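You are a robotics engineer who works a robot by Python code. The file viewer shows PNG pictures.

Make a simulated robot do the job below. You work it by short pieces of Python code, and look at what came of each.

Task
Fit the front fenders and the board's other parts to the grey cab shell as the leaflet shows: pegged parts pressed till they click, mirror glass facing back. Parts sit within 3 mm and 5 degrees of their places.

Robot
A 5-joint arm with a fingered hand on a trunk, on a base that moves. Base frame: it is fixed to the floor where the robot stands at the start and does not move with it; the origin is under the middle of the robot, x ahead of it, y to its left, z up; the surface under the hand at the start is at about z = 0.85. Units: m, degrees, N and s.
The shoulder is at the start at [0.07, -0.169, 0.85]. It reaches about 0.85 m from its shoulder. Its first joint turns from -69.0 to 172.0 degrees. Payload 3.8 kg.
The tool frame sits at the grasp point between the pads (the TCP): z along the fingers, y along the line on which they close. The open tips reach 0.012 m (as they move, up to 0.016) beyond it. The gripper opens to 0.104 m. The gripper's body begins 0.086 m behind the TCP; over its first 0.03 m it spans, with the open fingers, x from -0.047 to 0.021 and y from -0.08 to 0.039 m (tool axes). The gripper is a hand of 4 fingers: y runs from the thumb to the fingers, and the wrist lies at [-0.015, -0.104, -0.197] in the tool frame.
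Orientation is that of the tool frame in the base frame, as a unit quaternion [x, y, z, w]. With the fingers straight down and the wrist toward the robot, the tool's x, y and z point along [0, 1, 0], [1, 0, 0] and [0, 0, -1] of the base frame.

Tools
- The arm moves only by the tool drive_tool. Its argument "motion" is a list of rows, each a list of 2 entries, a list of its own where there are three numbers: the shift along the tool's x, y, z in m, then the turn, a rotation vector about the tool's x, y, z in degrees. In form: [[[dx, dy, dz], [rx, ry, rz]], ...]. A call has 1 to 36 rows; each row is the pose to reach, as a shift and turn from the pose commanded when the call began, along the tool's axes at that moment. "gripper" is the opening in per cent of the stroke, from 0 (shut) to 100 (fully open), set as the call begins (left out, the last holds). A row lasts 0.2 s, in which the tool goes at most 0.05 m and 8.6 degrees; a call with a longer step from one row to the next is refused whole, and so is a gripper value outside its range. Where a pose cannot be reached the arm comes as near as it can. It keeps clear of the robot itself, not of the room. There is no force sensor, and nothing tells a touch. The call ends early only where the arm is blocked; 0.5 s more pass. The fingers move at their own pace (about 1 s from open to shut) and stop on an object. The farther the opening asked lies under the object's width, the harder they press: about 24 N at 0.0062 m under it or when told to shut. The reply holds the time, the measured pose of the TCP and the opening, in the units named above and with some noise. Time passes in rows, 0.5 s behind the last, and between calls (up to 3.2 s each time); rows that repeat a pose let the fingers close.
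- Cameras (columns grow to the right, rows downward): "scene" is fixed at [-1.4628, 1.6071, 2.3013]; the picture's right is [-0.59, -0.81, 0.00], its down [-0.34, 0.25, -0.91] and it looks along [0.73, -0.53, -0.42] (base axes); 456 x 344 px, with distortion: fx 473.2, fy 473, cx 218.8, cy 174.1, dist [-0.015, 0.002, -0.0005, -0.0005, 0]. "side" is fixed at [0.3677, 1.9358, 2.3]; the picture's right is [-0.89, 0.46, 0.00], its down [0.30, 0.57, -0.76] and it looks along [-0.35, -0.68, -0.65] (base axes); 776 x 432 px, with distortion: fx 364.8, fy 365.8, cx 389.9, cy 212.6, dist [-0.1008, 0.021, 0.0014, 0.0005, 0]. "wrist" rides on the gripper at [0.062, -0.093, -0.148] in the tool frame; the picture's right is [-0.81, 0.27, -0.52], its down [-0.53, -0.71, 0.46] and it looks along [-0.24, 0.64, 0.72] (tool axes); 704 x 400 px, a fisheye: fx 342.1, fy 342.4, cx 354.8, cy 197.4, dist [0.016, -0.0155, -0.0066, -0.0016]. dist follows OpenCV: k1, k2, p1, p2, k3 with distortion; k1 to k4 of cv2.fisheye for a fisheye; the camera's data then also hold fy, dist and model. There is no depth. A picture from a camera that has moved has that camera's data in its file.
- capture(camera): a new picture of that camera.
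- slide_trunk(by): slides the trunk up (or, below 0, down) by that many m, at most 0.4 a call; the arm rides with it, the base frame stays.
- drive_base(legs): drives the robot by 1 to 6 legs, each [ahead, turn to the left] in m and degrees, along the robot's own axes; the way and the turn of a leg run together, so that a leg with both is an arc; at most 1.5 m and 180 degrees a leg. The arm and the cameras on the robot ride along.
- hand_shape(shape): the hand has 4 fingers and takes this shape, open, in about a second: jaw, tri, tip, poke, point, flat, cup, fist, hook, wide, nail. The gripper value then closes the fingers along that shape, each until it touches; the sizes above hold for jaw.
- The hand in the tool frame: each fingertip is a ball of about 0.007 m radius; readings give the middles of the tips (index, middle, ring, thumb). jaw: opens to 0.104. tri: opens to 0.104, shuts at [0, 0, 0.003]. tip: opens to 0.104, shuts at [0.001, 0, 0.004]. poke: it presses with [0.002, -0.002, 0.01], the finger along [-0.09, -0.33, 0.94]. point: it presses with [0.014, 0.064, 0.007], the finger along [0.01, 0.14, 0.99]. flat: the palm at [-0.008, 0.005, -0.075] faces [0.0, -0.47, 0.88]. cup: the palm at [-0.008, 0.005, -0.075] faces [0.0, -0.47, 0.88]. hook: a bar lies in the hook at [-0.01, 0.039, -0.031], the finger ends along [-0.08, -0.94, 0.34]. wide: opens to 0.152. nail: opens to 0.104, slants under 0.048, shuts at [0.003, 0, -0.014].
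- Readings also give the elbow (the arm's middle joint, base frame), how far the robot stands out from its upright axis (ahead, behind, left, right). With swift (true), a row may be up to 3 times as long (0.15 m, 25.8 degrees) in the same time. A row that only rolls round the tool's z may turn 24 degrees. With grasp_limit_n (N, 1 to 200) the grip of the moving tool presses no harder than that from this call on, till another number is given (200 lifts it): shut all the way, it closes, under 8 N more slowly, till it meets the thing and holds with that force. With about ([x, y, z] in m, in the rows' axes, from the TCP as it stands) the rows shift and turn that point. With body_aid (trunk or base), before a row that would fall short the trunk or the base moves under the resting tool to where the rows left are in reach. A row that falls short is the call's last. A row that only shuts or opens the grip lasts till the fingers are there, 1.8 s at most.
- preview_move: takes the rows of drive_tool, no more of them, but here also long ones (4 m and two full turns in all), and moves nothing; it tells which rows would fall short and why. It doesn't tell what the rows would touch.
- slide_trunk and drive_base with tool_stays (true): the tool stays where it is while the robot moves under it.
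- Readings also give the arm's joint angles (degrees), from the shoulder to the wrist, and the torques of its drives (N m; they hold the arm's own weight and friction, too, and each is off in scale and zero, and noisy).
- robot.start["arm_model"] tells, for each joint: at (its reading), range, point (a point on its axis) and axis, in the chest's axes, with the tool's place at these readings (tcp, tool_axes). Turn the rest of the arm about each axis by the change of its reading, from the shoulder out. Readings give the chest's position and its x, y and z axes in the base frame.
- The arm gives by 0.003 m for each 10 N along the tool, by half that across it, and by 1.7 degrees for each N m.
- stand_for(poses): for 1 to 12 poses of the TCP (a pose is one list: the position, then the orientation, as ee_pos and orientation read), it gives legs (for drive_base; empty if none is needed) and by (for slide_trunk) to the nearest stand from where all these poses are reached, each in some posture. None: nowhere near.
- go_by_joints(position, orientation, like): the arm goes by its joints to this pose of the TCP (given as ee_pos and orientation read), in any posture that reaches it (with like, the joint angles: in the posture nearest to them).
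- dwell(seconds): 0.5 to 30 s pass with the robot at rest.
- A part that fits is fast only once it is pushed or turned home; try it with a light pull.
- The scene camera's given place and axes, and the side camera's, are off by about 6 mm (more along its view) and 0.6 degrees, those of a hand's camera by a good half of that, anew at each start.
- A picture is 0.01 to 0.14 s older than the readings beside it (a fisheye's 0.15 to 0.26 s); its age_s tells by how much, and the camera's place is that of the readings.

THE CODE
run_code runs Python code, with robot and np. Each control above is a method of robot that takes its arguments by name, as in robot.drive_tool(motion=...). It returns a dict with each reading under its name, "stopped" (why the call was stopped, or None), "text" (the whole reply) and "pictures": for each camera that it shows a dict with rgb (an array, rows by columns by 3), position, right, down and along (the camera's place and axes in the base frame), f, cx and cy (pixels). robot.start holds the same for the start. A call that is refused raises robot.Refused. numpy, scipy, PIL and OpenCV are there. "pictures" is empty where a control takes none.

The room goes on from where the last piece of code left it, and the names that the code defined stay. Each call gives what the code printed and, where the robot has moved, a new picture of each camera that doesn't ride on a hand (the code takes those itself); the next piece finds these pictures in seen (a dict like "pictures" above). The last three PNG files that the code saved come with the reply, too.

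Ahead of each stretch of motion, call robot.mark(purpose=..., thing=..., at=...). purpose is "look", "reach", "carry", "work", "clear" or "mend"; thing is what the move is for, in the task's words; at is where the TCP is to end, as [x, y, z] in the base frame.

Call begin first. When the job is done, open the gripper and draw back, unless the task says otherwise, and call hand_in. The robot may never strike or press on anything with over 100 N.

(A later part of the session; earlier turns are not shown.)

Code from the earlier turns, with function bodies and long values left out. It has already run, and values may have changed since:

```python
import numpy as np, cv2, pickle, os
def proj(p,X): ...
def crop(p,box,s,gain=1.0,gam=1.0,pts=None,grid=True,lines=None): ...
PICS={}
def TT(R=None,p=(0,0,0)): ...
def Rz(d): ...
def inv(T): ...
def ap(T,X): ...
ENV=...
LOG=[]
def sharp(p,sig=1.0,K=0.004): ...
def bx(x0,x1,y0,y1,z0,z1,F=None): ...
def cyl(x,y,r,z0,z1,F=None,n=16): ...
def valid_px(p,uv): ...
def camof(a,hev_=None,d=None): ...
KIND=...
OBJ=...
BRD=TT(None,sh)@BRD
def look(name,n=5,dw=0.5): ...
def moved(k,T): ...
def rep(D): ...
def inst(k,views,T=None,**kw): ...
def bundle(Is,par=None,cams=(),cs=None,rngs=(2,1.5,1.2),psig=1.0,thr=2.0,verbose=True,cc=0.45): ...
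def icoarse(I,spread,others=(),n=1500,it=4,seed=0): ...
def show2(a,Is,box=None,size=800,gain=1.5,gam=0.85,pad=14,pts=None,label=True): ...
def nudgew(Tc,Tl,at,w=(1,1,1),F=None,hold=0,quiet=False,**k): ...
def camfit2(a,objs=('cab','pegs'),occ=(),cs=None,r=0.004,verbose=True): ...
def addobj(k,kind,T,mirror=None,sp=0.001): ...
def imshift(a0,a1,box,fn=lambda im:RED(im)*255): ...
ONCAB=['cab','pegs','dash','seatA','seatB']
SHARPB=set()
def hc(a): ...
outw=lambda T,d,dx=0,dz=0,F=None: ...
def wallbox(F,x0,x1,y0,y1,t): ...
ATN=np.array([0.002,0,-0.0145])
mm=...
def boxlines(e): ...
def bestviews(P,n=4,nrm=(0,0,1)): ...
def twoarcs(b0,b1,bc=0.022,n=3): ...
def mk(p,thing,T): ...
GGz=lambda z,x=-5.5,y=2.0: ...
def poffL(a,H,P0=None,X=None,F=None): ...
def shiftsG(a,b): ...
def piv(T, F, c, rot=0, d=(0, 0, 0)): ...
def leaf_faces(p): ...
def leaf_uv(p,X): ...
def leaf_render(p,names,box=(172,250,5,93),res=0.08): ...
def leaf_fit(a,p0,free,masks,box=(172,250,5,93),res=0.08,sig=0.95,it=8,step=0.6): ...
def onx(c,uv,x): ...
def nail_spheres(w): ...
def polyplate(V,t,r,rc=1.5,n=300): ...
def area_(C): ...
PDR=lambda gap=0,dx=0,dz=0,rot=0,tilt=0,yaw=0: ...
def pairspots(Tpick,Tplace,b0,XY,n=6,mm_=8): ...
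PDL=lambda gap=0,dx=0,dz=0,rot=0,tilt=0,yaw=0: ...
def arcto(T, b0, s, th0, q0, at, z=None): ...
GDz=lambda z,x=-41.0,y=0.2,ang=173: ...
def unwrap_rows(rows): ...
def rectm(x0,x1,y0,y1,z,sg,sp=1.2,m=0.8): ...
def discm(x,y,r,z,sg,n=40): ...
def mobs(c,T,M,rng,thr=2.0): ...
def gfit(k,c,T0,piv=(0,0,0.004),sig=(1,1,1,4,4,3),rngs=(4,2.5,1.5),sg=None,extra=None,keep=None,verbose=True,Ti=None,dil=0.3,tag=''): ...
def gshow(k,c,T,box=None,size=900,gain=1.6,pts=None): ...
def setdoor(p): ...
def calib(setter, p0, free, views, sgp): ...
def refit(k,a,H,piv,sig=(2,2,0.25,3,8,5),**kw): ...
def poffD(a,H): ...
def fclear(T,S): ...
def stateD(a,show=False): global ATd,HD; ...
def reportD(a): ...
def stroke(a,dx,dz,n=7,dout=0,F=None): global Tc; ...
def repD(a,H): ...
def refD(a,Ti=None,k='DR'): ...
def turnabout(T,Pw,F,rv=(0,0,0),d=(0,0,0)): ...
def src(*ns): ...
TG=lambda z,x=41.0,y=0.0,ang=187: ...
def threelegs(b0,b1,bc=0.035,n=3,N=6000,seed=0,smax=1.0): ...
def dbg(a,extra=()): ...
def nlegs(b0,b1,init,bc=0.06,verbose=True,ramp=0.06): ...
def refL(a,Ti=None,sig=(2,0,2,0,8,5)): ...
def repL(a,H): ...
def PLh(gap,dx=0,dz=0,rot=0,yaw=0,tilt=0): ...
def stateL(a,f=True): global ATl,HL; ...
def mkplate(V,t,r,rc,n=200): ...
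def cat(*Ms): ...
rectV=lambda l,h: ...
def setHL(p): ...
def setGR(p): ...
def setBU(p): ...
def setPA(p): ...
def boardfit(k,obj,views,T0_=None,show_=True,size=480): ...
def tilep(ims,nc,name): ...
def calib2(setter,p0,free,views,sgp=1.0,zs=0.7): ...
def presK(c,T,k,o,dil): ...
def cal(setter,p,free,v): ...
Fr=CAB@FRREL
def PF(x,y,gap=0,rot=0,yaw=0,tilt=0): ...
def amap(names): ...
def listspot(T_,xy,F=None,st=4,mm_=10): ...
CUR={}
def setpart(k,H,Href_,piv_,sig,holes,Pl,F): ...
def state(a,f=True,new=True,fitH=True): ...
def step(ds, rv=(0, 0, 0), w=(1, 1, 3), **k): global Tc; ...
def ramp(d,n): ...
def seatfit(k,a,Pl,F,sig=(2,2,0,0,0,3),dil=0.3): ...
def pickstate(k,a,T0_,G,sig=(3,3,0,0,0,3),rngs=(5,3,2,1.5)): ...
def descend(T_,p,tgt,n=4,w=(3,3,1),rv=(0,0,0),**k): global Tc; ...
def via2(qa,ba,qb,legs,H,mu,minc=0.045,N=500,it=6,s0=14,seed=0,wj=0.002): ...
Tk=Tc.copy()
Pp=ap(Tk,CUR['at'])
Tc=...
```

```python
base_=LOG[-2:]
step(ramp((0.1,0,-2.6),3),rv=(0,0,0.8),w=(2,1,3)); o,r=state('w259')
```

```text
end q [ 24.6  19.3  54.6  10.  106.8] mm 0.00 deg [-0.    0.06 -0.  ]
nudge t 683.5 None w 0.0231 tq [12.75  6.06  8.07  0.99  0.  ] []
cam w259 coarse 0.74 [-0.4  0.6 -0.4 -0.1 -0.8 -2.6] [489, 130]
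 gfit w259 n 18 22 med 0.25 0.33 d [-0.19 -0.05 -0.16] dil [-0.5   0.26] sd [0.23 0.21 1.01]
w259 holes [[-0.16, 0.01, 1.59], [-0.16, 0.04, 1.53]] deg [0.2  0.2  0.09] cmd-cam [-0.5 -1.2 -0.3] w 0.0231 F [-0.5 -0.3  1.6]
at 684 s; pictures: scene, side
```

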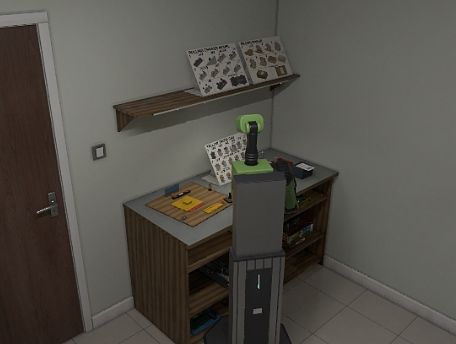

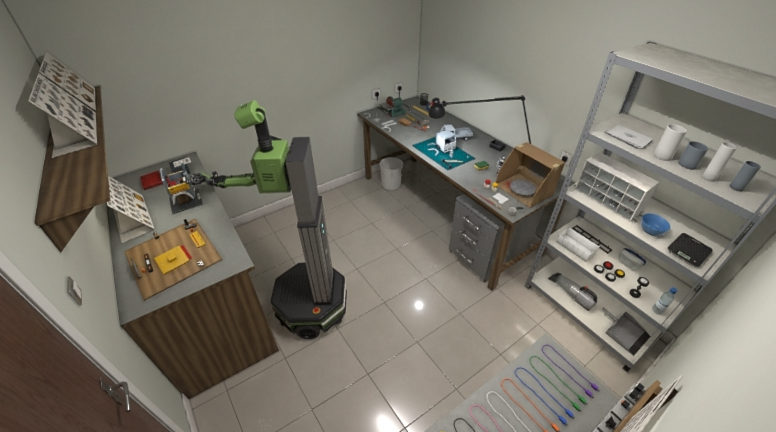

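```python
mk('work','headlight',Tc)
step(ramp((0,0,-3.5),4),w=(2,1,3)); o,r=state('w260')
step([(0,0,2.0),(0,0,3.8),(0,0,5.0),(0,0,5.8)],w=(2,1,3)); o,r=state('w261')
for a in ('w259','w260','w261'): seatfit('HL',a,CUR['Pl'],Fr)
```

```text
end q [ 25.2  18.9  53.7  10.2 106.4] mm 0.00 deg [ 0.   -0.05  0.  ]
nudge t 684.8 None w 0.0231 tq [12.72  2.61  7.12  0.85 -0.22] []
cam w260 coarse 0.73 [-0.4  1.   1.1  0.5 -1.3 -0.5] [498, 124]
 gfit w260 n 19 22 med 0.47 0.21 d [-0.3  -0.09 -2.4 ] dil [-0.31  0.49] sd [0.24 0.19 1.11]
w260 holes [[-0.62, 0.48, 0.2], [-0.63, -0.11, 0.11]] deg [ 0.29  0.3  -2.09] cmd-cam [-0.1 -1.5 -2.4] w 0.0231 F [-4.3 -2.3 -1.9]
end q [ 24.2  19.5  55.1   9.8 107. ] mm 0.00 deg [-0.    0.08 -0.  ]
nudge t 686.4 None w 0.0227 tq [11.12  8.5   6.52  0.77 -0.01] []
cam w261 coarse 0.73 [-0.8  0.3 -0.4  0.2 -2.6 -0.5] [490, 129]
 gfit w261 n 18 28 med 0.35 0.16 d [ 0.04 -1.04  1.12] dil [-0.07  0.28] sd [0.15 0.17 0.91]
w261 holes [[-0.15, 0.41, -0.08], [-0.15, 0.81, -0.15]] deg [0.24 0.27 1.46] cmd-cam [-0.6 -1.6  2.7] w 0.0222 F [ 0.6 -1.   6.5]
w259 if flush: [ 0.95 -0.63  0.  ] [ 0.   -0.   -0.36]
w260 if flush: [-0.4   0.08  0.  ] [ 0.   -0.   -1.96]
w261 if flush: [-0.23  0.64  0.  ] [-0.    0.    1.41]
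at 687 s; pictures: scene, side
```

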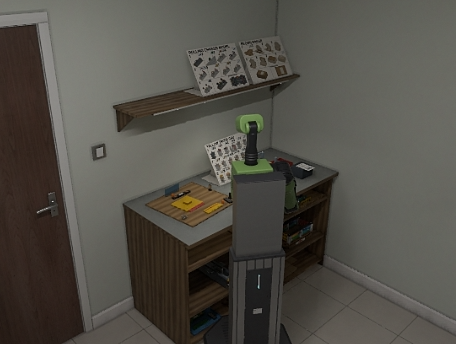

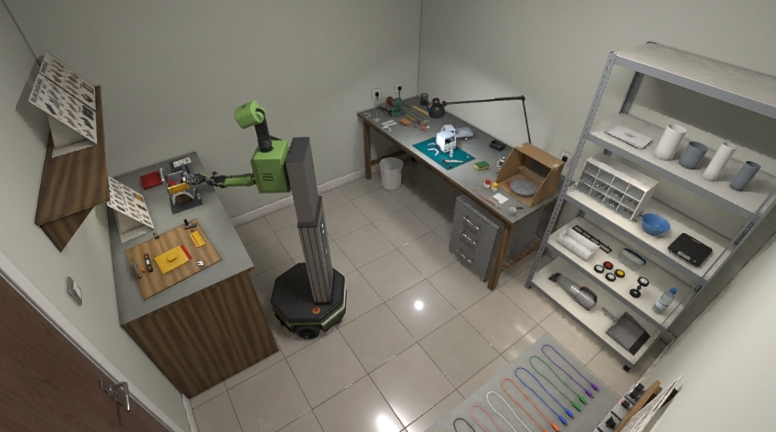

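```python
Trel=outw(Tc,-2.1,F=Fr); Tout=outw(Trel,35,0,3,F=Fr); mk('clear','headlight',Tout)
Tc=nudgew(Tc,[Trel,Trel,outw(Trel,2,F=Fr)],ATN,w=(2,1,3),F=Fr,gripper=38,quiet=True)
Tc=nudgew(Tc,[outw(Trel,16,0,1,F=Fr),Tout],ATN,w=(2,1,3),F=Fr); look('w262'); camfit2('w262',['cab','pegs']); seatfit('HL','w262',CUR['Pl'],Fr)
moved('hl2',PF(56.1,-17.3)); ONCAB.append('hl2'); ENV['a_hl2']=wallbox(Fr,41,71,-29,-5.5,10.5)
def around(a,P,r=0.035,size=480,gain=1.8):
    c=camof(a); u=proj(c,P[None])[0]; d=np.linalg.norm(c['position']-P); h=int(342*r/d*1.1)+2
    im=crop(sharp(c),(int(u[0]-h),int(u[1]-h),int(u[0]+h),int(u[1]+h)),size/(2*h),gain=gain,gam=0.8); im=np.array(im).copy(); cv2.putText(im,a,(30,size-20),0,0.8,(255,255,0),2); return im
def allviews(P,n=12,sep=12):
    o=[]
    for a,p in PICS.items():
        if not a.startswith('w') or a.endswith('c') or 'mask' not in p or p['mask'] is None: continue
        c=camof(a); v=c['position']-P; d=np.linalg.norm(v); uv=proj(c,P[None]+np.array([[0,0,0],[.01,0,0.015],[-.01,0,-0.015],[0,.01,0],[0,-.01,0]]))
        if (-v)@c['along']>0 and valid_px(c,uv).all(): o.append((d,a,v/d))
    o.sort(key=lambda x:x[0]); r=[]
    for d,a,v in o:
        if all(np.degrees(np.arccos(min(1,v@x[2])))>sep for x in r): r.append((d,a,v))
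    return [a for d,a,v in r[:n]]
Pm1=ap(BRD,[0.058,0.022,0.024]); Pm2=ap(BRD,[0.238,0.018,0.024])
V1=allviews(Pm1,8); V2=allviews(Pm2,8); print(V1,V2)
tilep([around(a,Pm1) for a in V1],4,'a.png'); tilep([around(a,Pm2) for a in V2],4,'b.png')
```

```text
end q [ 18.3  23.   62.8   7.8 111.1] mm 0.00 deg [-0.04  0.66 -0.01]
nudge t 689.0 None w 0.0408 tq [11.89  6.72  7.87  1.29  0.  ] []
cam w262 coarse 0.71 [-1.2  0.4 -0.5 -1.2 -0.5 -1.9] [596, 173]
w262 if flush: [-0.13 -0.5  -0.  ] [-0.    0.    1.64]
['w187', 'w150', 'w139', 'w143', 'w232', 'w10', 'w248', 'w105'] ['w134', 'w177', 'w78', 'w143', 'w149', 'w224', 'w84', 'w14']
at 690 s; pictures: scene, side, a.png, b.png
```

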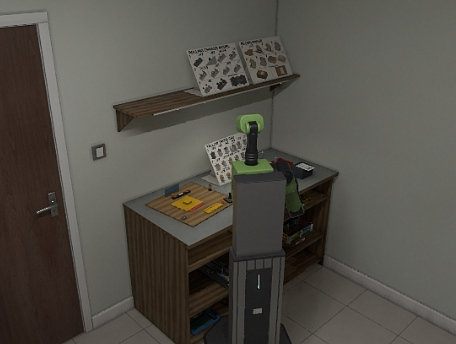

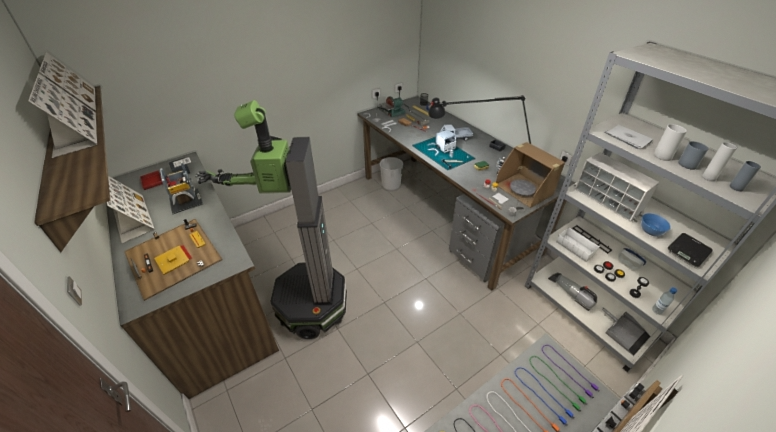

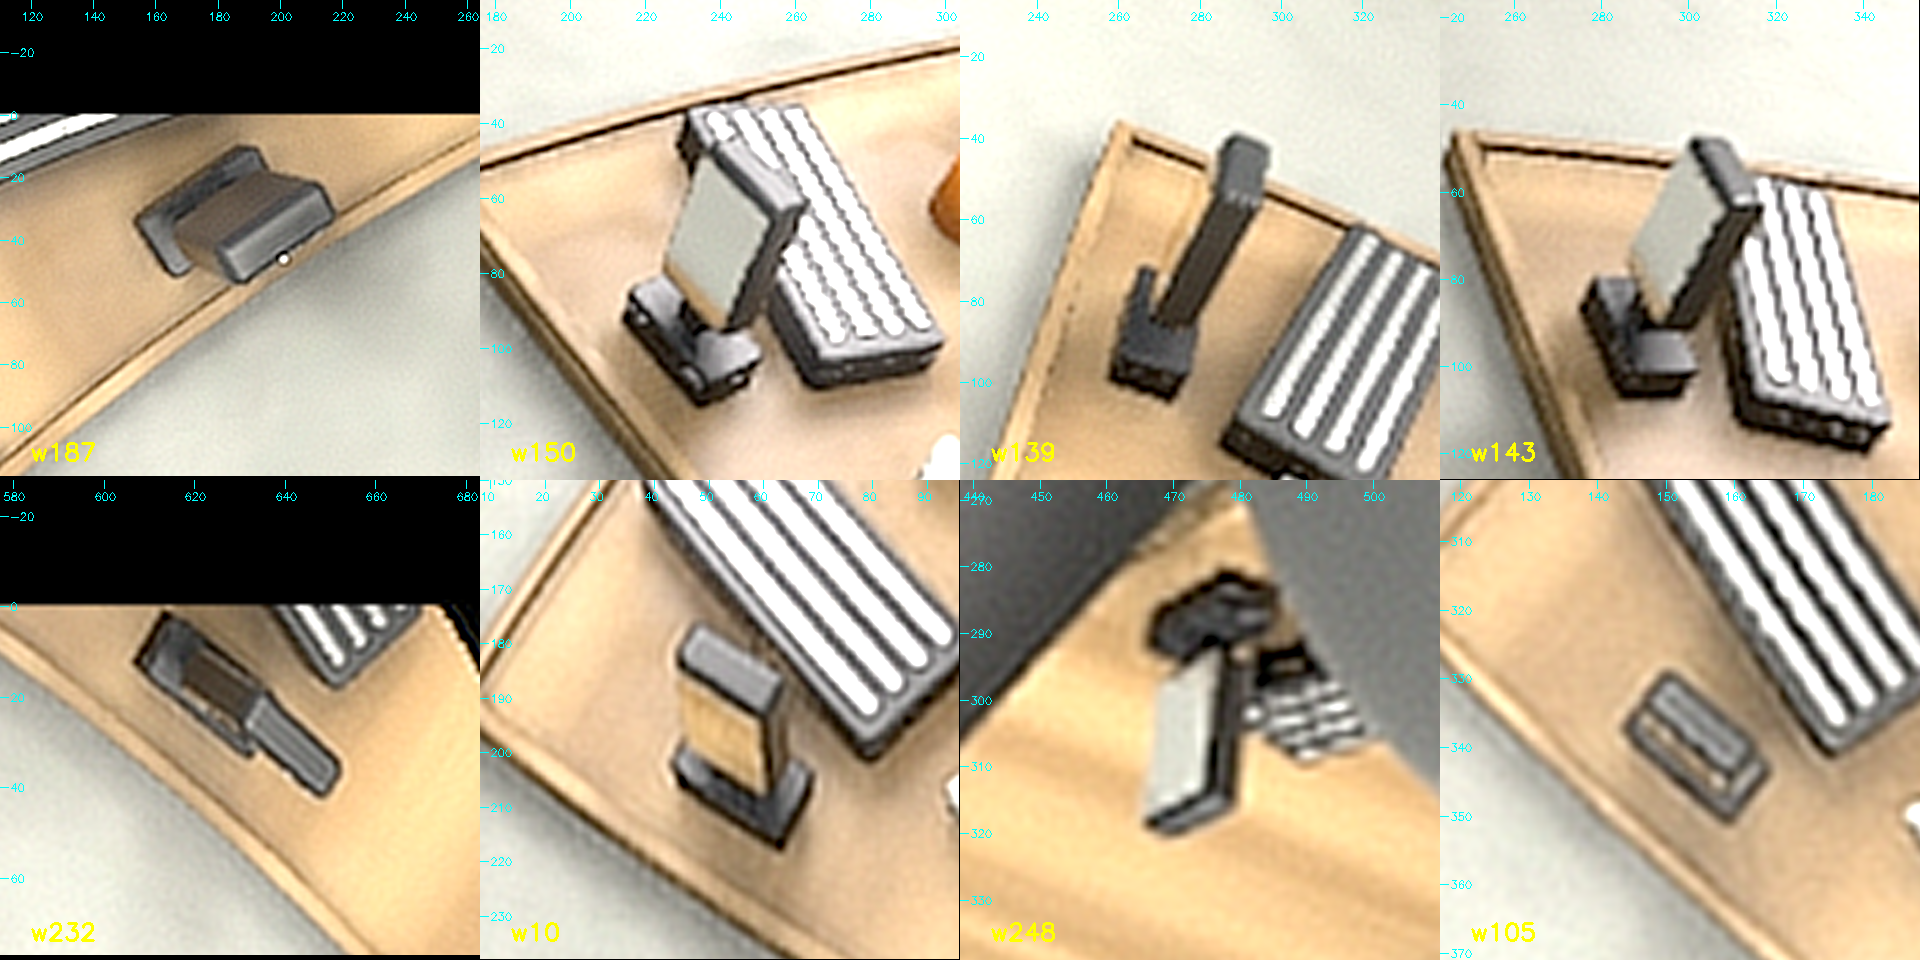

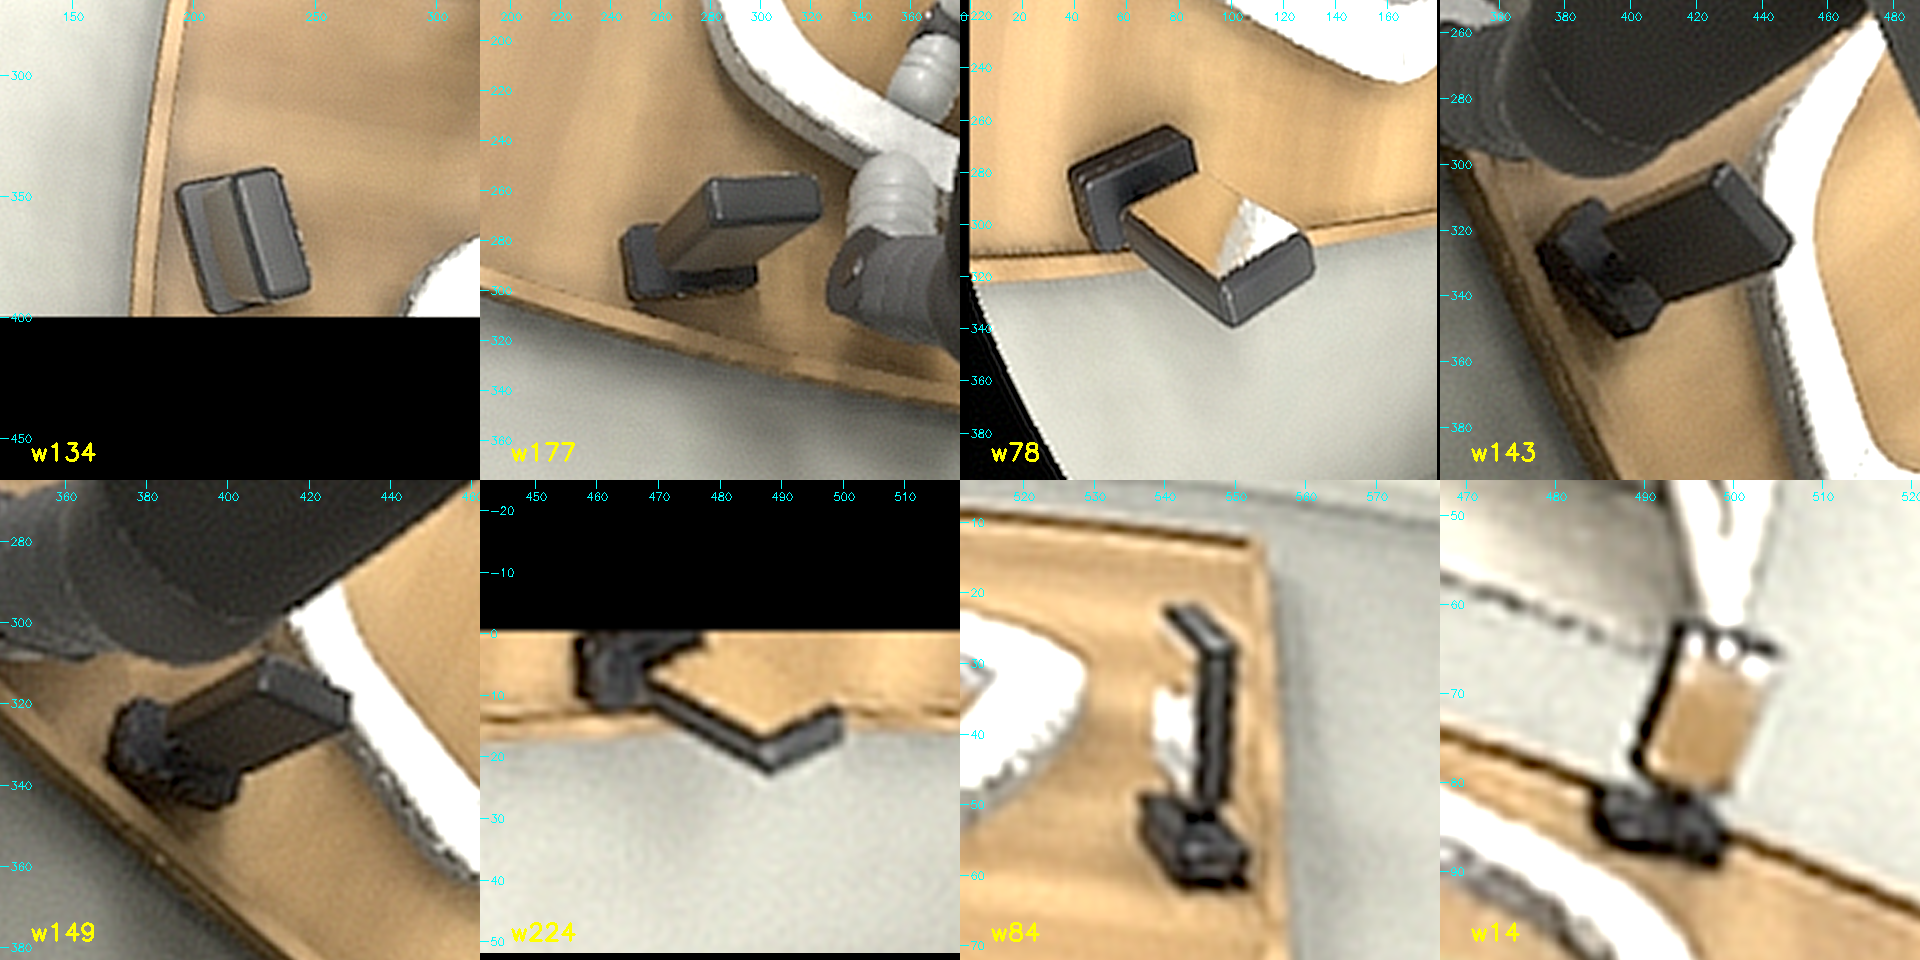

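```python
print(KIND['wheel'],KIND['roof'],KIND['hl'], SHARPB if 'SHARPB' in globals() else None)
def k_mirror(c):
    c=mm(c); return [bx(-c['bl'],c['bl'],-c['bw'],c['bw'],0,c['bh']),bx(c['sx']-c['sl'],c['sx']+c['sl'],c['sy']-c['sw'],c['sy']+c['sw'],c['bh']-0.0005,c['h0']+0.0005),bx(c['hx']-c['hl'],c['hx']+c['hl'],c['y0'],c['y1'],c['h0'],c['h1'])]
KIND['mirror']=(k_mirror,dict(bl=11.3,bw=6.5,bh=7.0,sx=0,sl=3.0,sy=0,sw=2.0,hx=0,hl=9.2,y0=-3.0,y1=3.0,h0=13.0,h1=44.0))
TM1=BRD@TT(Rz(182),[0.058,0.0245,0]); TM2=BRD@TT(Rz(21),[0.238,0.020,0])
addobj('m1','mirror',TM1); addobj('m2','mirror',TM2)
I1=inst('m1',['w187','w150','w139','w143','w232','w10'],dof=(0,1,5),sig=(3,3,1,1,1,8)); I2=inst('m2',['w134','w177','w78','w143','w149','w84'],dof=(0,1,5),sig=(3,3,1,1,1,8))
tilep([show2(a,[I],size=480) for I in (I1,I2) for a in I['views']],4,'a.png')
```

```text
(<function k_wheel at 0x7f7297a59120>, {'rh': np.float64(6.286799669462377), 'h': np.float64(14.678837795649612), 'R': np.float64(15.873895391539723), 'rt': np.float64(2.2688734574189775), 'rs': np.float64(1.4807521636295935), 'z': np.float64(13.930125442054313)}) (<function roofK at 0x7f7298cf8900>, {'hl': np.float64(71.7192940772573), 'hw': np.float64(77.15871629434525), 't': np.float64(7.900726396890216), 'bx0': np.float64(-23.374641695222277), 'bx1': np.float64(14.464071735472443), 'bw': np.float64(21.07287455090334), 'bh': np.float64(22.18852615038522), 'vl': np.float64(21.090026170678666), 'vw': np.float64(67.22272731222913), 'vz0': np.float64(2.5438523132068718), 'vz1': np.float64(7.429211419108873)}) (<function boxK at 0x7f7298cf8ae0>, {'l': np.float64(14.68785843556148), 'h': np.float64(11.709951747664086), 't': np.float64(8.308955525739348)}) {'fender'}
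at 690 s; pictures: a.png
```

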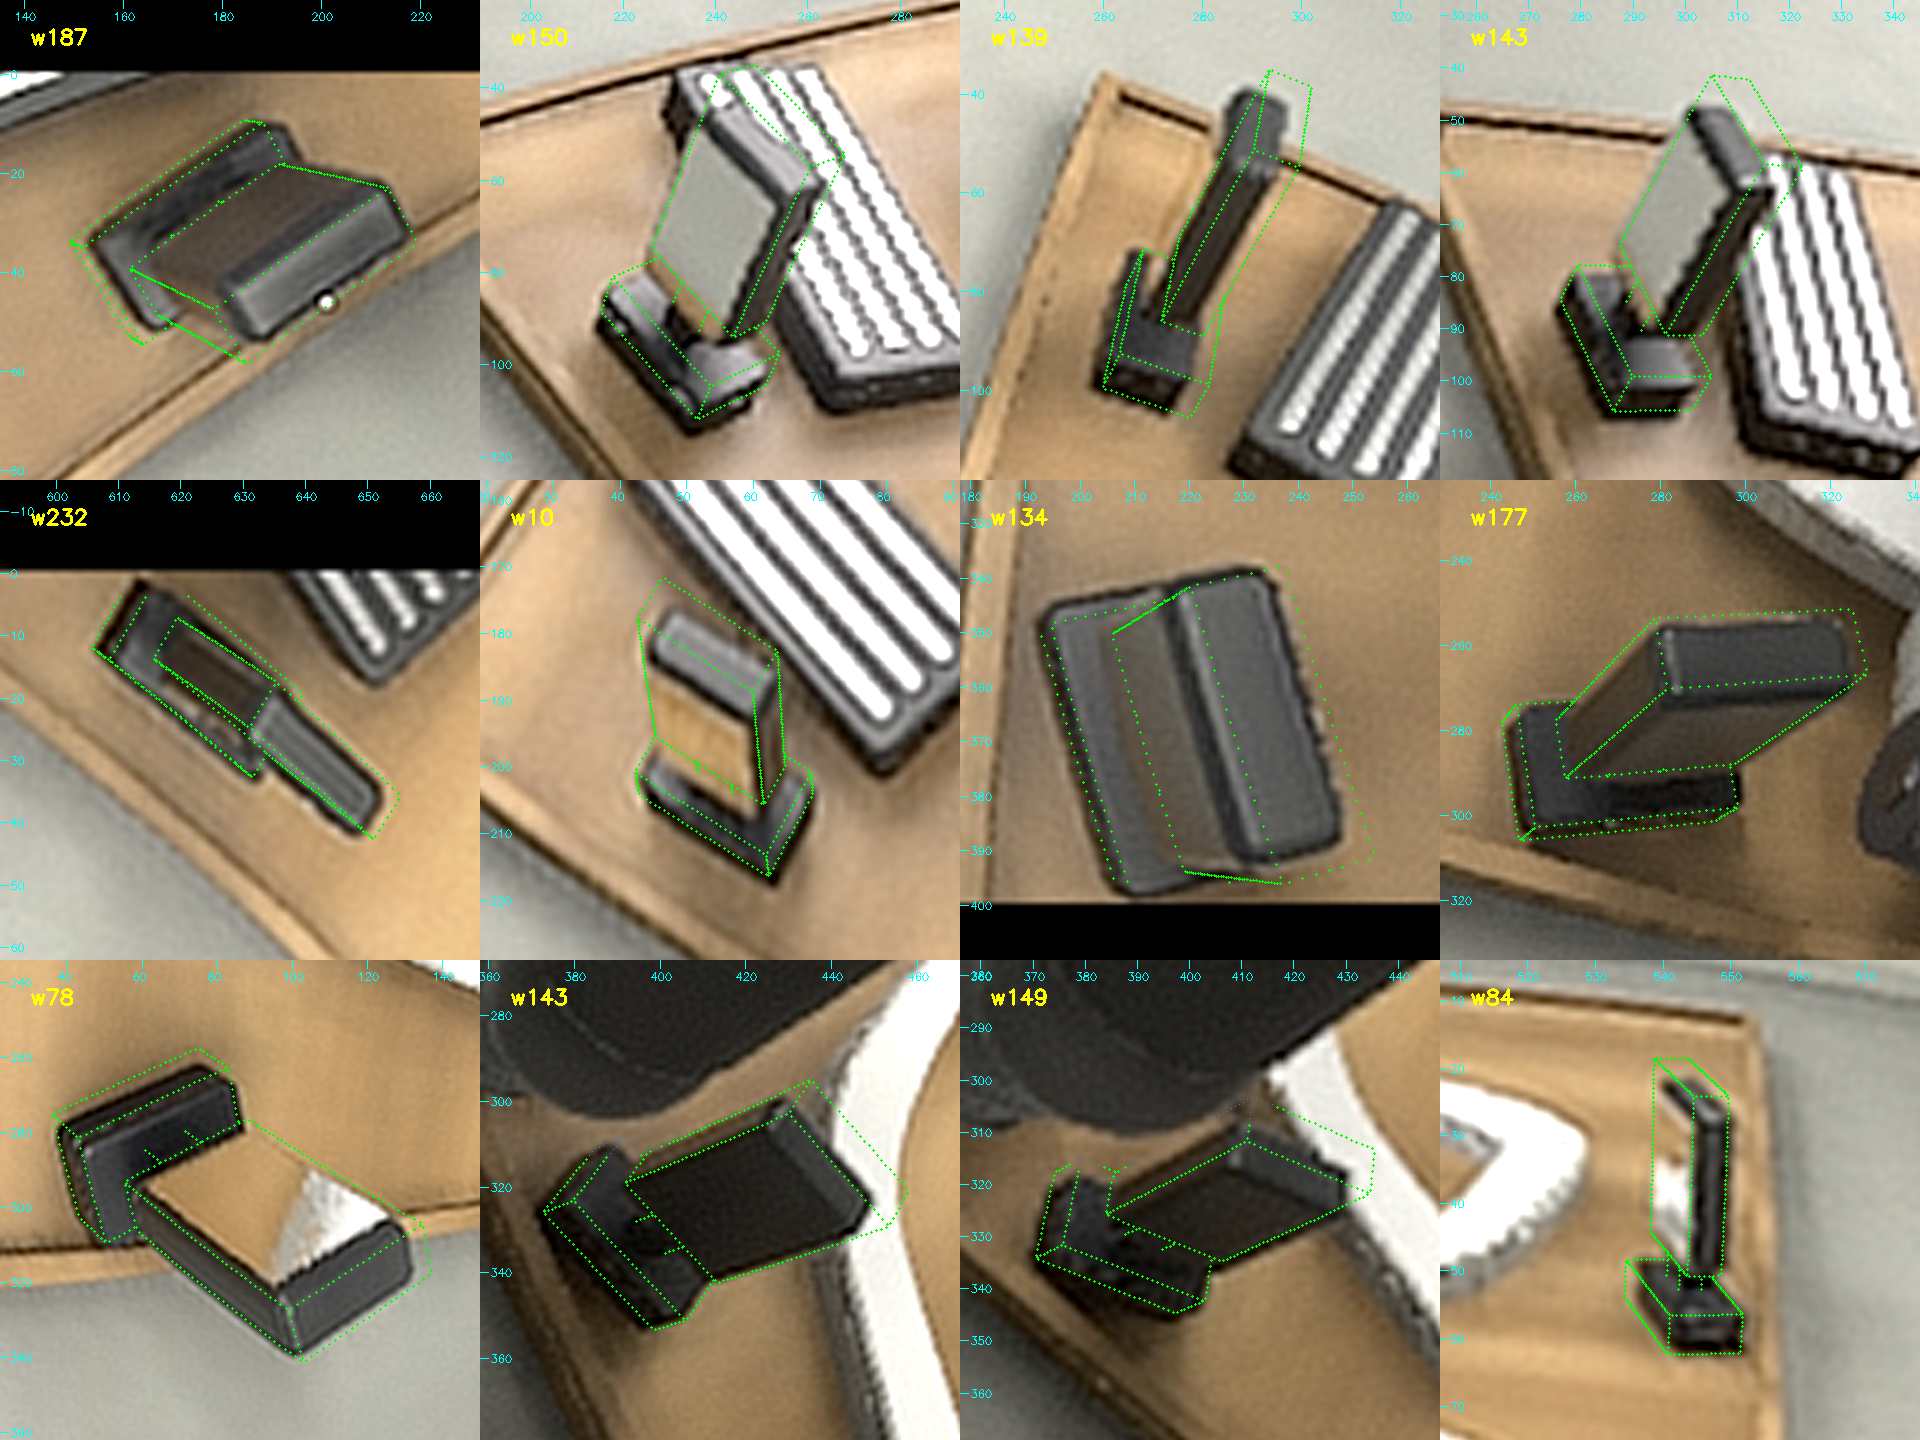

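```python
KIND['mirror'][1].update(h1=41.5,hl=8.9,bl=11.0,bw=6.2)
Is=[inst('m1',[a],dof=(0,1,5),sig=(3,3,1,1,1,3)) for a in ['w187','w150','w139','w143','w232','w10']]+[inst('m2',[a],dof=(0,1,5),sig=(3,3,1,1,1,3)) for a in ['w134','w177','w78','w143','w149','w84']]
for I in Is: icoarse(I,(1.2,1.2,0,0,0,1.5))
bundle(Is,par={'mirror':['bl','bw','bh','hl','y0','y1','h0','h1','hx']},rngs=(2.5,2,1.5,1.2),psig=1.5)
print({k:round(float(v),2) for k,v in KIND['mirror'][1].items()})
for I in Is: print(I['name'],I['views'],rep(inv(BRD)@I['T']))
tilep([show2(I['views'][0],[I],size=480) for I in Is],4,'a.png')
```

```text
m1  w187:223/0.45 moved [-1.66  0.22  0.  ] [ 0.    0.   -0.31] sd [ 0.08  0.08 10.32]
  m1  w150:255/0.52 moved [-2.08  3.76  0.  ] [ 0.    0.   -2.46] sd [ 0.11  0.12 12.02]
  m1  w139:236/0.39 moved [-1.36  2.38  0.  ] [ 0.    0.   -0.59] sd [0.2  0.07 8.41]
  m1  w143:253/0.35 moved [-2.05  2.84  0.  ] [ 0.    0.   -2.73] sd [ 0.16  0.12 11.65]
  m1  w232:249/0.30 moved [-0.81  1.13  0.  ] [ 0.    0.   -0.63] sd [0.15 0.07 7.94]
  m1  w10:249/0.38 moved [-1.43  1.7   0.  ] [ 0.    0.   -2.32] sd [ 0.13  0.11 14.42]
  m2  w134:156/0.34 moved [-0.57 -0.48  0.  ] [ 0.    0.   -1.01] sd [ 0.07  0.07 10.36]
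  m2  w177:204/0.46 moved [ 0.56 -0.19  0.  ] [ 0.    0.   -0.32] sd [0.11 0.08 7.96]
  m2  w78:220/0.32 moved [-0.13 -1.26  0.  ] [ 0.    0.   -0.69] sd [0.09 0.08 8.07]
  m2  w143:219/0.34 moved [-1.35 -1.72  0.  ] [ 0.    0.   -3.76] sd [ 0.09  0.15 13.48]
  m2  w149:182/0.47 moved [-0.69 -2.26  0.  ] [0.   0.   0.52] sd [ 0.14  0.13 13.99]
  m2  w84:256/0.30 moved [-1.2  -0.39  0.  ] [ 0.    0.   -0.46] sd [ 0.42  0.17 16.3 ]
mirror {'bl': 11.44, 'bw': 6.23, 'bh': 7.5, 'hl': 8.71, 'y0': -3.3, 'y1': 3.32, 'h0': 13.56, 'h1': 41.42, 'hx': 0.2}
{'bl': 11.44, 'bw': 6.23, 'bh': 7.5, 'sx': 0.0, 'sl': 3.0, 'sy': 0.0, 'sw': 2.0, 'hx': 0.2, 'hl': 8.71, 'y0': -3.3, 'y1': 3.32, 'h0': 13.56, 'h1': 41.42}
m1 ['w187'] (array([59.66, 24.34,  0.  ]), array([  -0.  ,   -0.  , -178.31]))
m1 ['w150'] (array([60.21, 20.82,  0.  ]), array([  0.  ,   0.  , 179.54]))
m1 ['w139'] (array([59.45, 22.17,  0.  ]), array([  -0.  ,   -0.  , -178.59]))
m1 ['w143'] (array([60.15, 21.74,  0.  ]), array([  0.  ,   0.  , 179.27]))
m1 ['w232'] (array([58.85, 23.4 ,  0.  ]), array([  -0.  ,   -0.  , -178.63]))
m1 ['w10'] (array([59.48, 22.85,  0.  ]), array([  0.  ,   0.  , 179.68]))
m2 ['w134'] (array([237.64,  19.35,   0.  ]), array([ 0.  ,  0.  , 19.99]))
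m2 ['w177'] (array([238.6 ,  20.02,   0.  ]), array([ 0.  ,  0.  , 20.68]))
m2 ['w78'] (array([238.33,  18.78,   0.  ]), array([ 0.  ,  0.  , 20.31]))
m2 ['w143'] (array([237.36,  17.91,   0.  ]), array([ 0.  ,  0.  , 17.24]))
m2 ['w149'] (array([238.17,  17.64,   0.  ]), array([ 0.  ,  0.  , 21.52]))
m2 ['w84'] (array([237.02,  19.21,   0.  ]), array([ 0.  ,  0.  , 20.54]))
at 690 s; pictures: a.png
```

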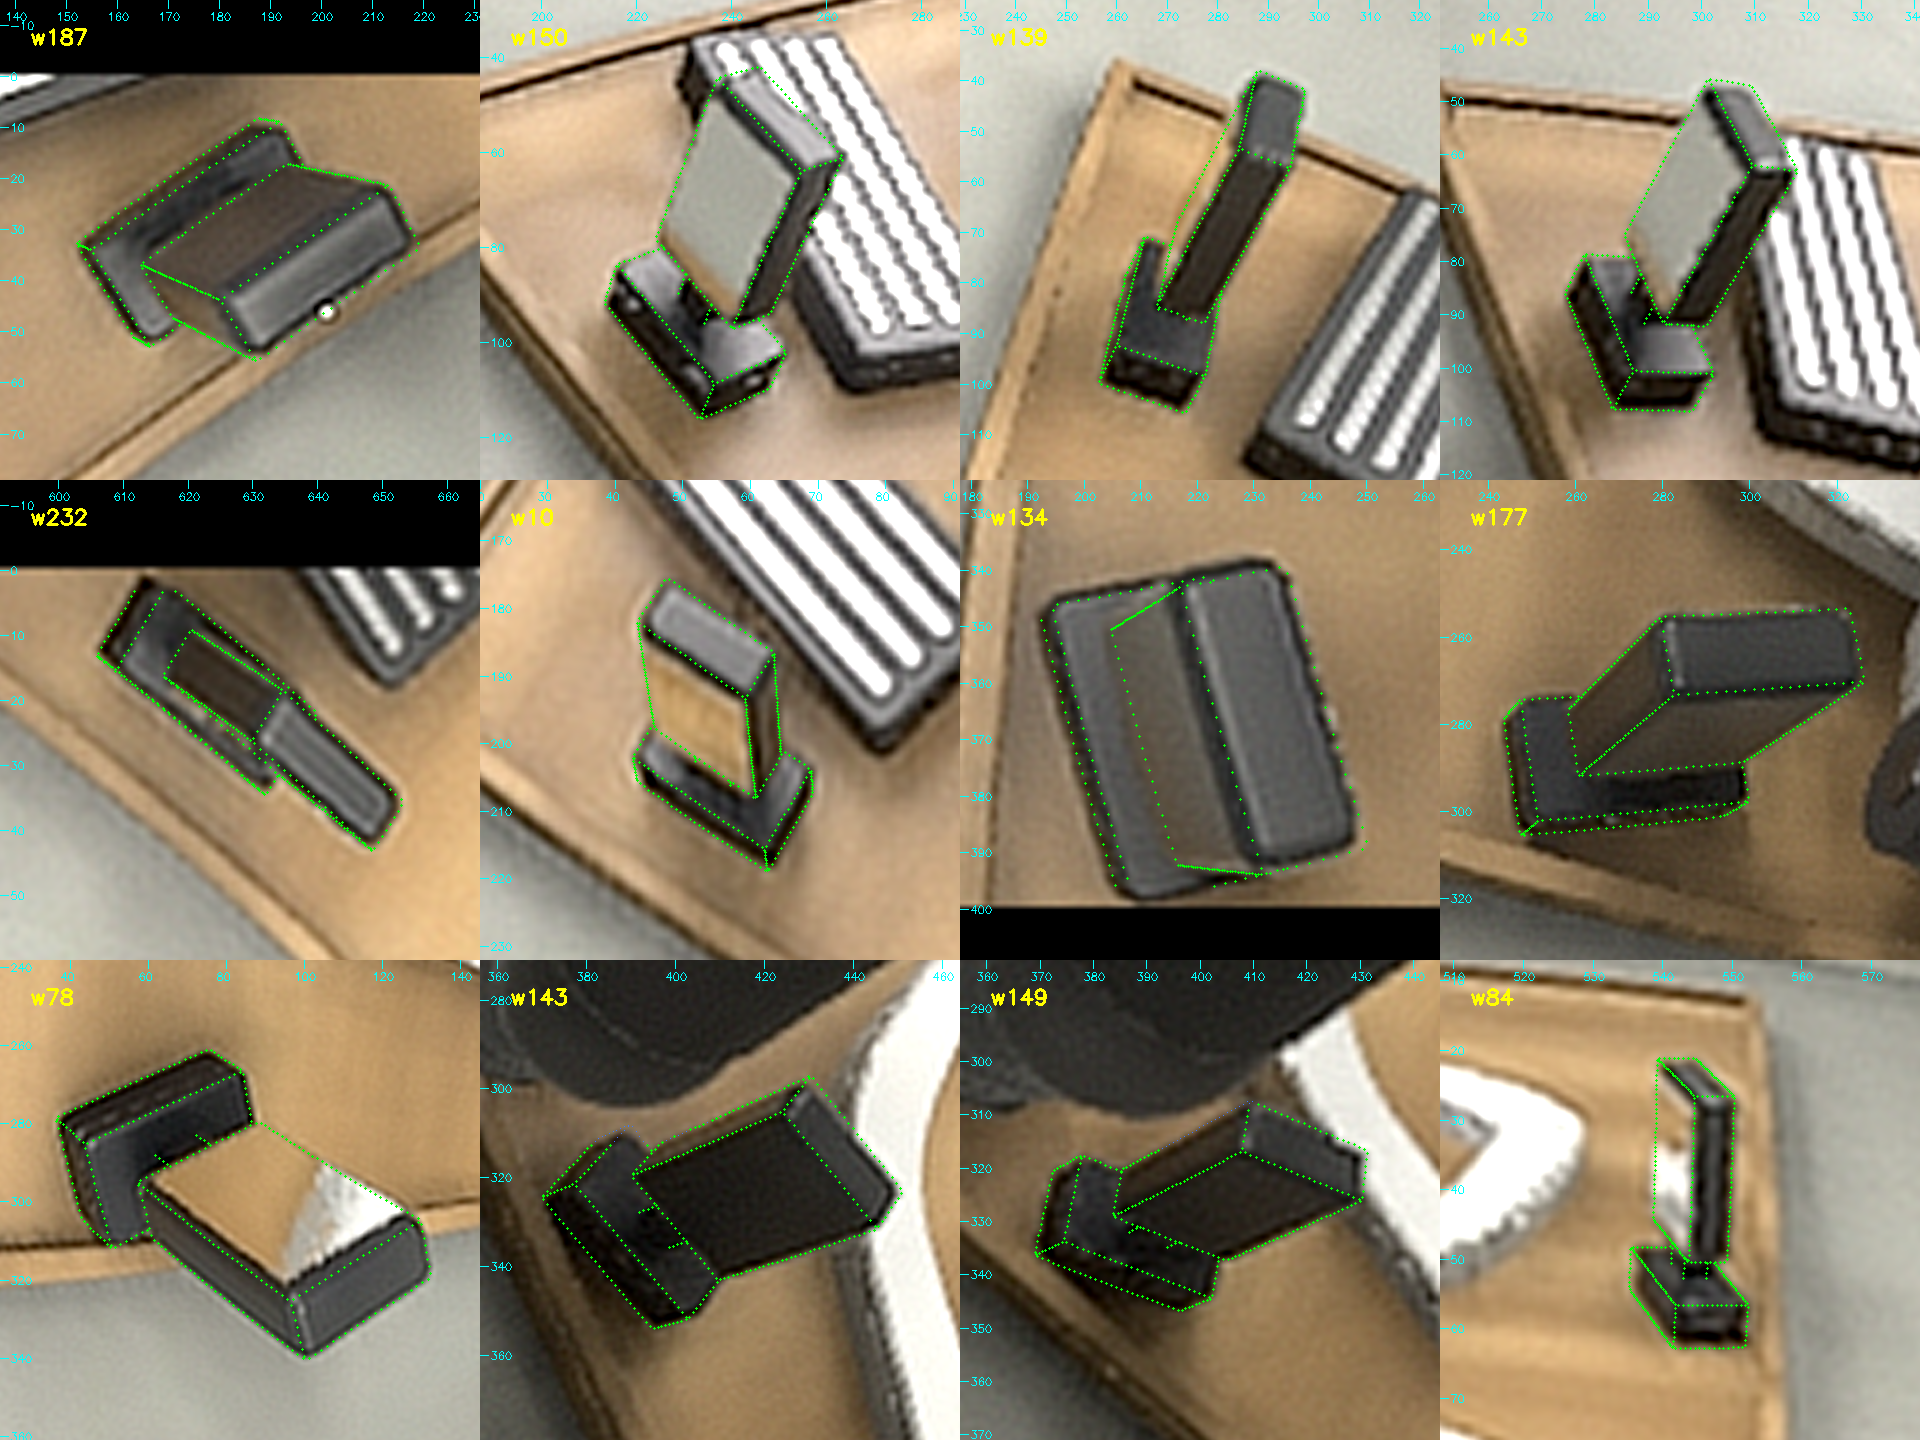

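```python
KIND['mirror'][1].update(hx=0.0,y0=-3.3,y1=3.3)
TM1=BRD@TT(Rz(180.5),[0.0594,0.0233,0]); TM2=BRD@TT(Rz(20.3),[0.238,0.0192,0]); OBJ['m1']['T']=TM1; OBJ['m2']['T']=TM2
for p in PICS.values():
    if p.get('scene'): p['scene'].update({k:v for k,v in dict(m1=TM1,m2=TM2).items() if k in p['scene']})
Pb1=ap(BRD,[0.053,0.102,0.011]); Pb2=ap(BRD,[0.367,0.242,0.011]); Ph=ap(BRD,[0.107,0.402,0.010]); Pws=ap(BRD,[0.397,0.22,0.03])
Vb1=allviews(Pb1,4); Vb2=allviews(Pb2,4); Vh=allviews(Ph,8); Vw=allviews(Pws,8); print(Vb1,Vb2,Vh,Vw)
tilep([around(a,Pb1,0.02,gain=1.2) for a in Vb1]+[around(a,Pb2,0.02,gain=1.2) for a in Vb2]+[around(a,Ph,0.03,gain=1.3) for a in Vh],4,'a.png'); tilep([around(a,Pws,0.08,gain=1.3,size=490) for a in Vw],4,'b.png')
```

```text
['w174', 'w99', 'w134', 'w150'] ['w220', 'w74', 'w24', 'w252'] ['w240', 'w52', 'w51', 'w12', 'w11', 'w85', 'w150', 'w10'] ['w220', 'w74', 'w24', 'w217', 'w83', 'w251', 'w78', 'w173']
at 690 s; pictures: a.png, b.png
```

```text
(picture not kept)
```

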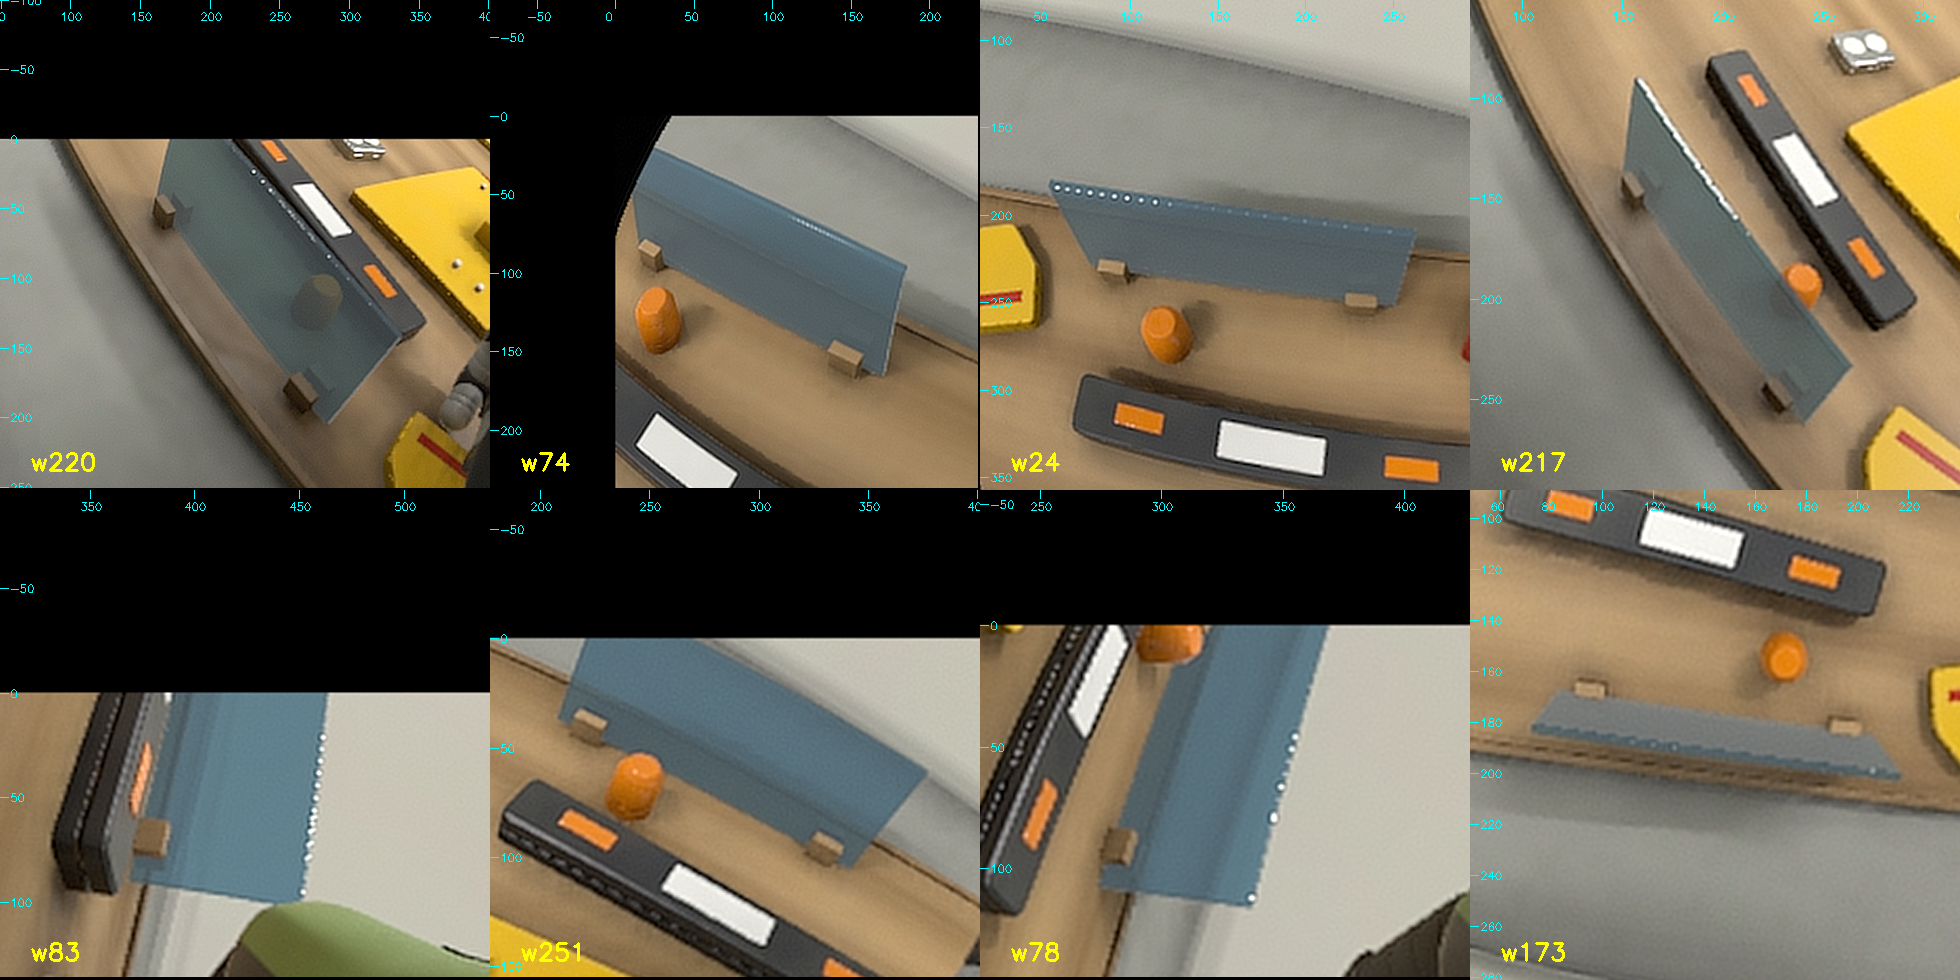

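```python
def frus(r0,r1,z0,z1,n=20,F=None):
    V=np.array(cyl(0,0,1.0,z0,z1,n=n)); V[:n,:2]*=r0; V[n:,:2]*=r1; return V if F is None else ap(F,V)
print(np.array(cyl(0,0,1.0,0,2,n=4)).round(2))
def k_beacon(c): c=mm(c); return [frus(c['r'],c['r'],0,c['h1']),frus(c['r'],c['rt'],c['h1'],c['h'])]
KIND['beacon']=(k_beacon,dict(r=7.5,rt=5.5,h1=16.0,h=21.0))
def k_wind(c): c=mm(c); return [bx(-c['l'],c['l'],-c['t'],c['t'],0,c['h'])]
KIND['wind']=(k_wind,dict(l=64.0,t=1.4,h=52.0))
addobj('bc1','beacon',BRD@TT(None,[0.054,0.103,0])); addobj('bc2','beacon',BRD@TT(None,[0.367,0.242,0])); addobj('ws','wind',BRD@TT(Rz(90),[0.397,0.22,0]))
Is=[inst('bc1',[a],dof=(0,1),sig=(3,3,1,1,1,3)) for a in ['w174','w99','w134','w150']]+[inst('bc2',[a],dof=(0,1),sig=(3,3,1,1,1,3)) for a in ['w74','w24','w251','w173']]
for I in Is: icoarse(I,(1.5,1.5,0,0,0,0))
bundle(Is,par={'beacon':['r','rt','h1','h']},rngs=(2.5,2,1.5,1.2),psig=1.5,verbose=False); print(KIND['beacon'][1])
for I in Is: print(I['name'],I['views'],rep(inv(BRD)@I['T'])[0])
tilep([show2(I['views'][0],[I],size=480,gain=1.2) for I in Is],4,'a.png')
Iw=[inst('ws',[a],dof=(0,1,5),sig=(3,3,1,1,1,3)) for a in ['w220','w74','w24','w217','w251','w173']]
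tilep([show2(I['views'][0],[I],size=640,gain=1.2) for I in Iw],3,'b.png')
```

```text
[[ 1.  0.  0.]
 [ 0.  1.  0.]
 [-1.  0.  0.]
 [-0. -1.  0.]
 [ 1.  0.  2.]
 [ 0.  1.  2.]
 [-1.  0.  2.]
 [-0. -1.  2.]]
{'r': np.float64(8.55637186661343), 'rt': np.float64(5.73648921236449), 'h1': np.float64(13.662964710984573), 'h': np.float64(18.83334358494442)}
bc1 ['w174'] [ 54.09 101.76   0.  ]
bc1 ['w99'] [ 55.32 103.05   0.  ]
bc1 ['w134'] [ 54.16 101.59   0.  ]
bc1 ['w150'] [ 55.3  100.34   0.  ]
bc2 ['w74'] [370.33 240.86   0.  ]
bc2 ['w24'] [369.91 241.96   0.  ]
bc2 ['w251'] [371.19 242.38   0.  ]
bc2 ['w173'] [368.87 241.09   0.  ]
at 690 s; pictures: a.png, b.png
```

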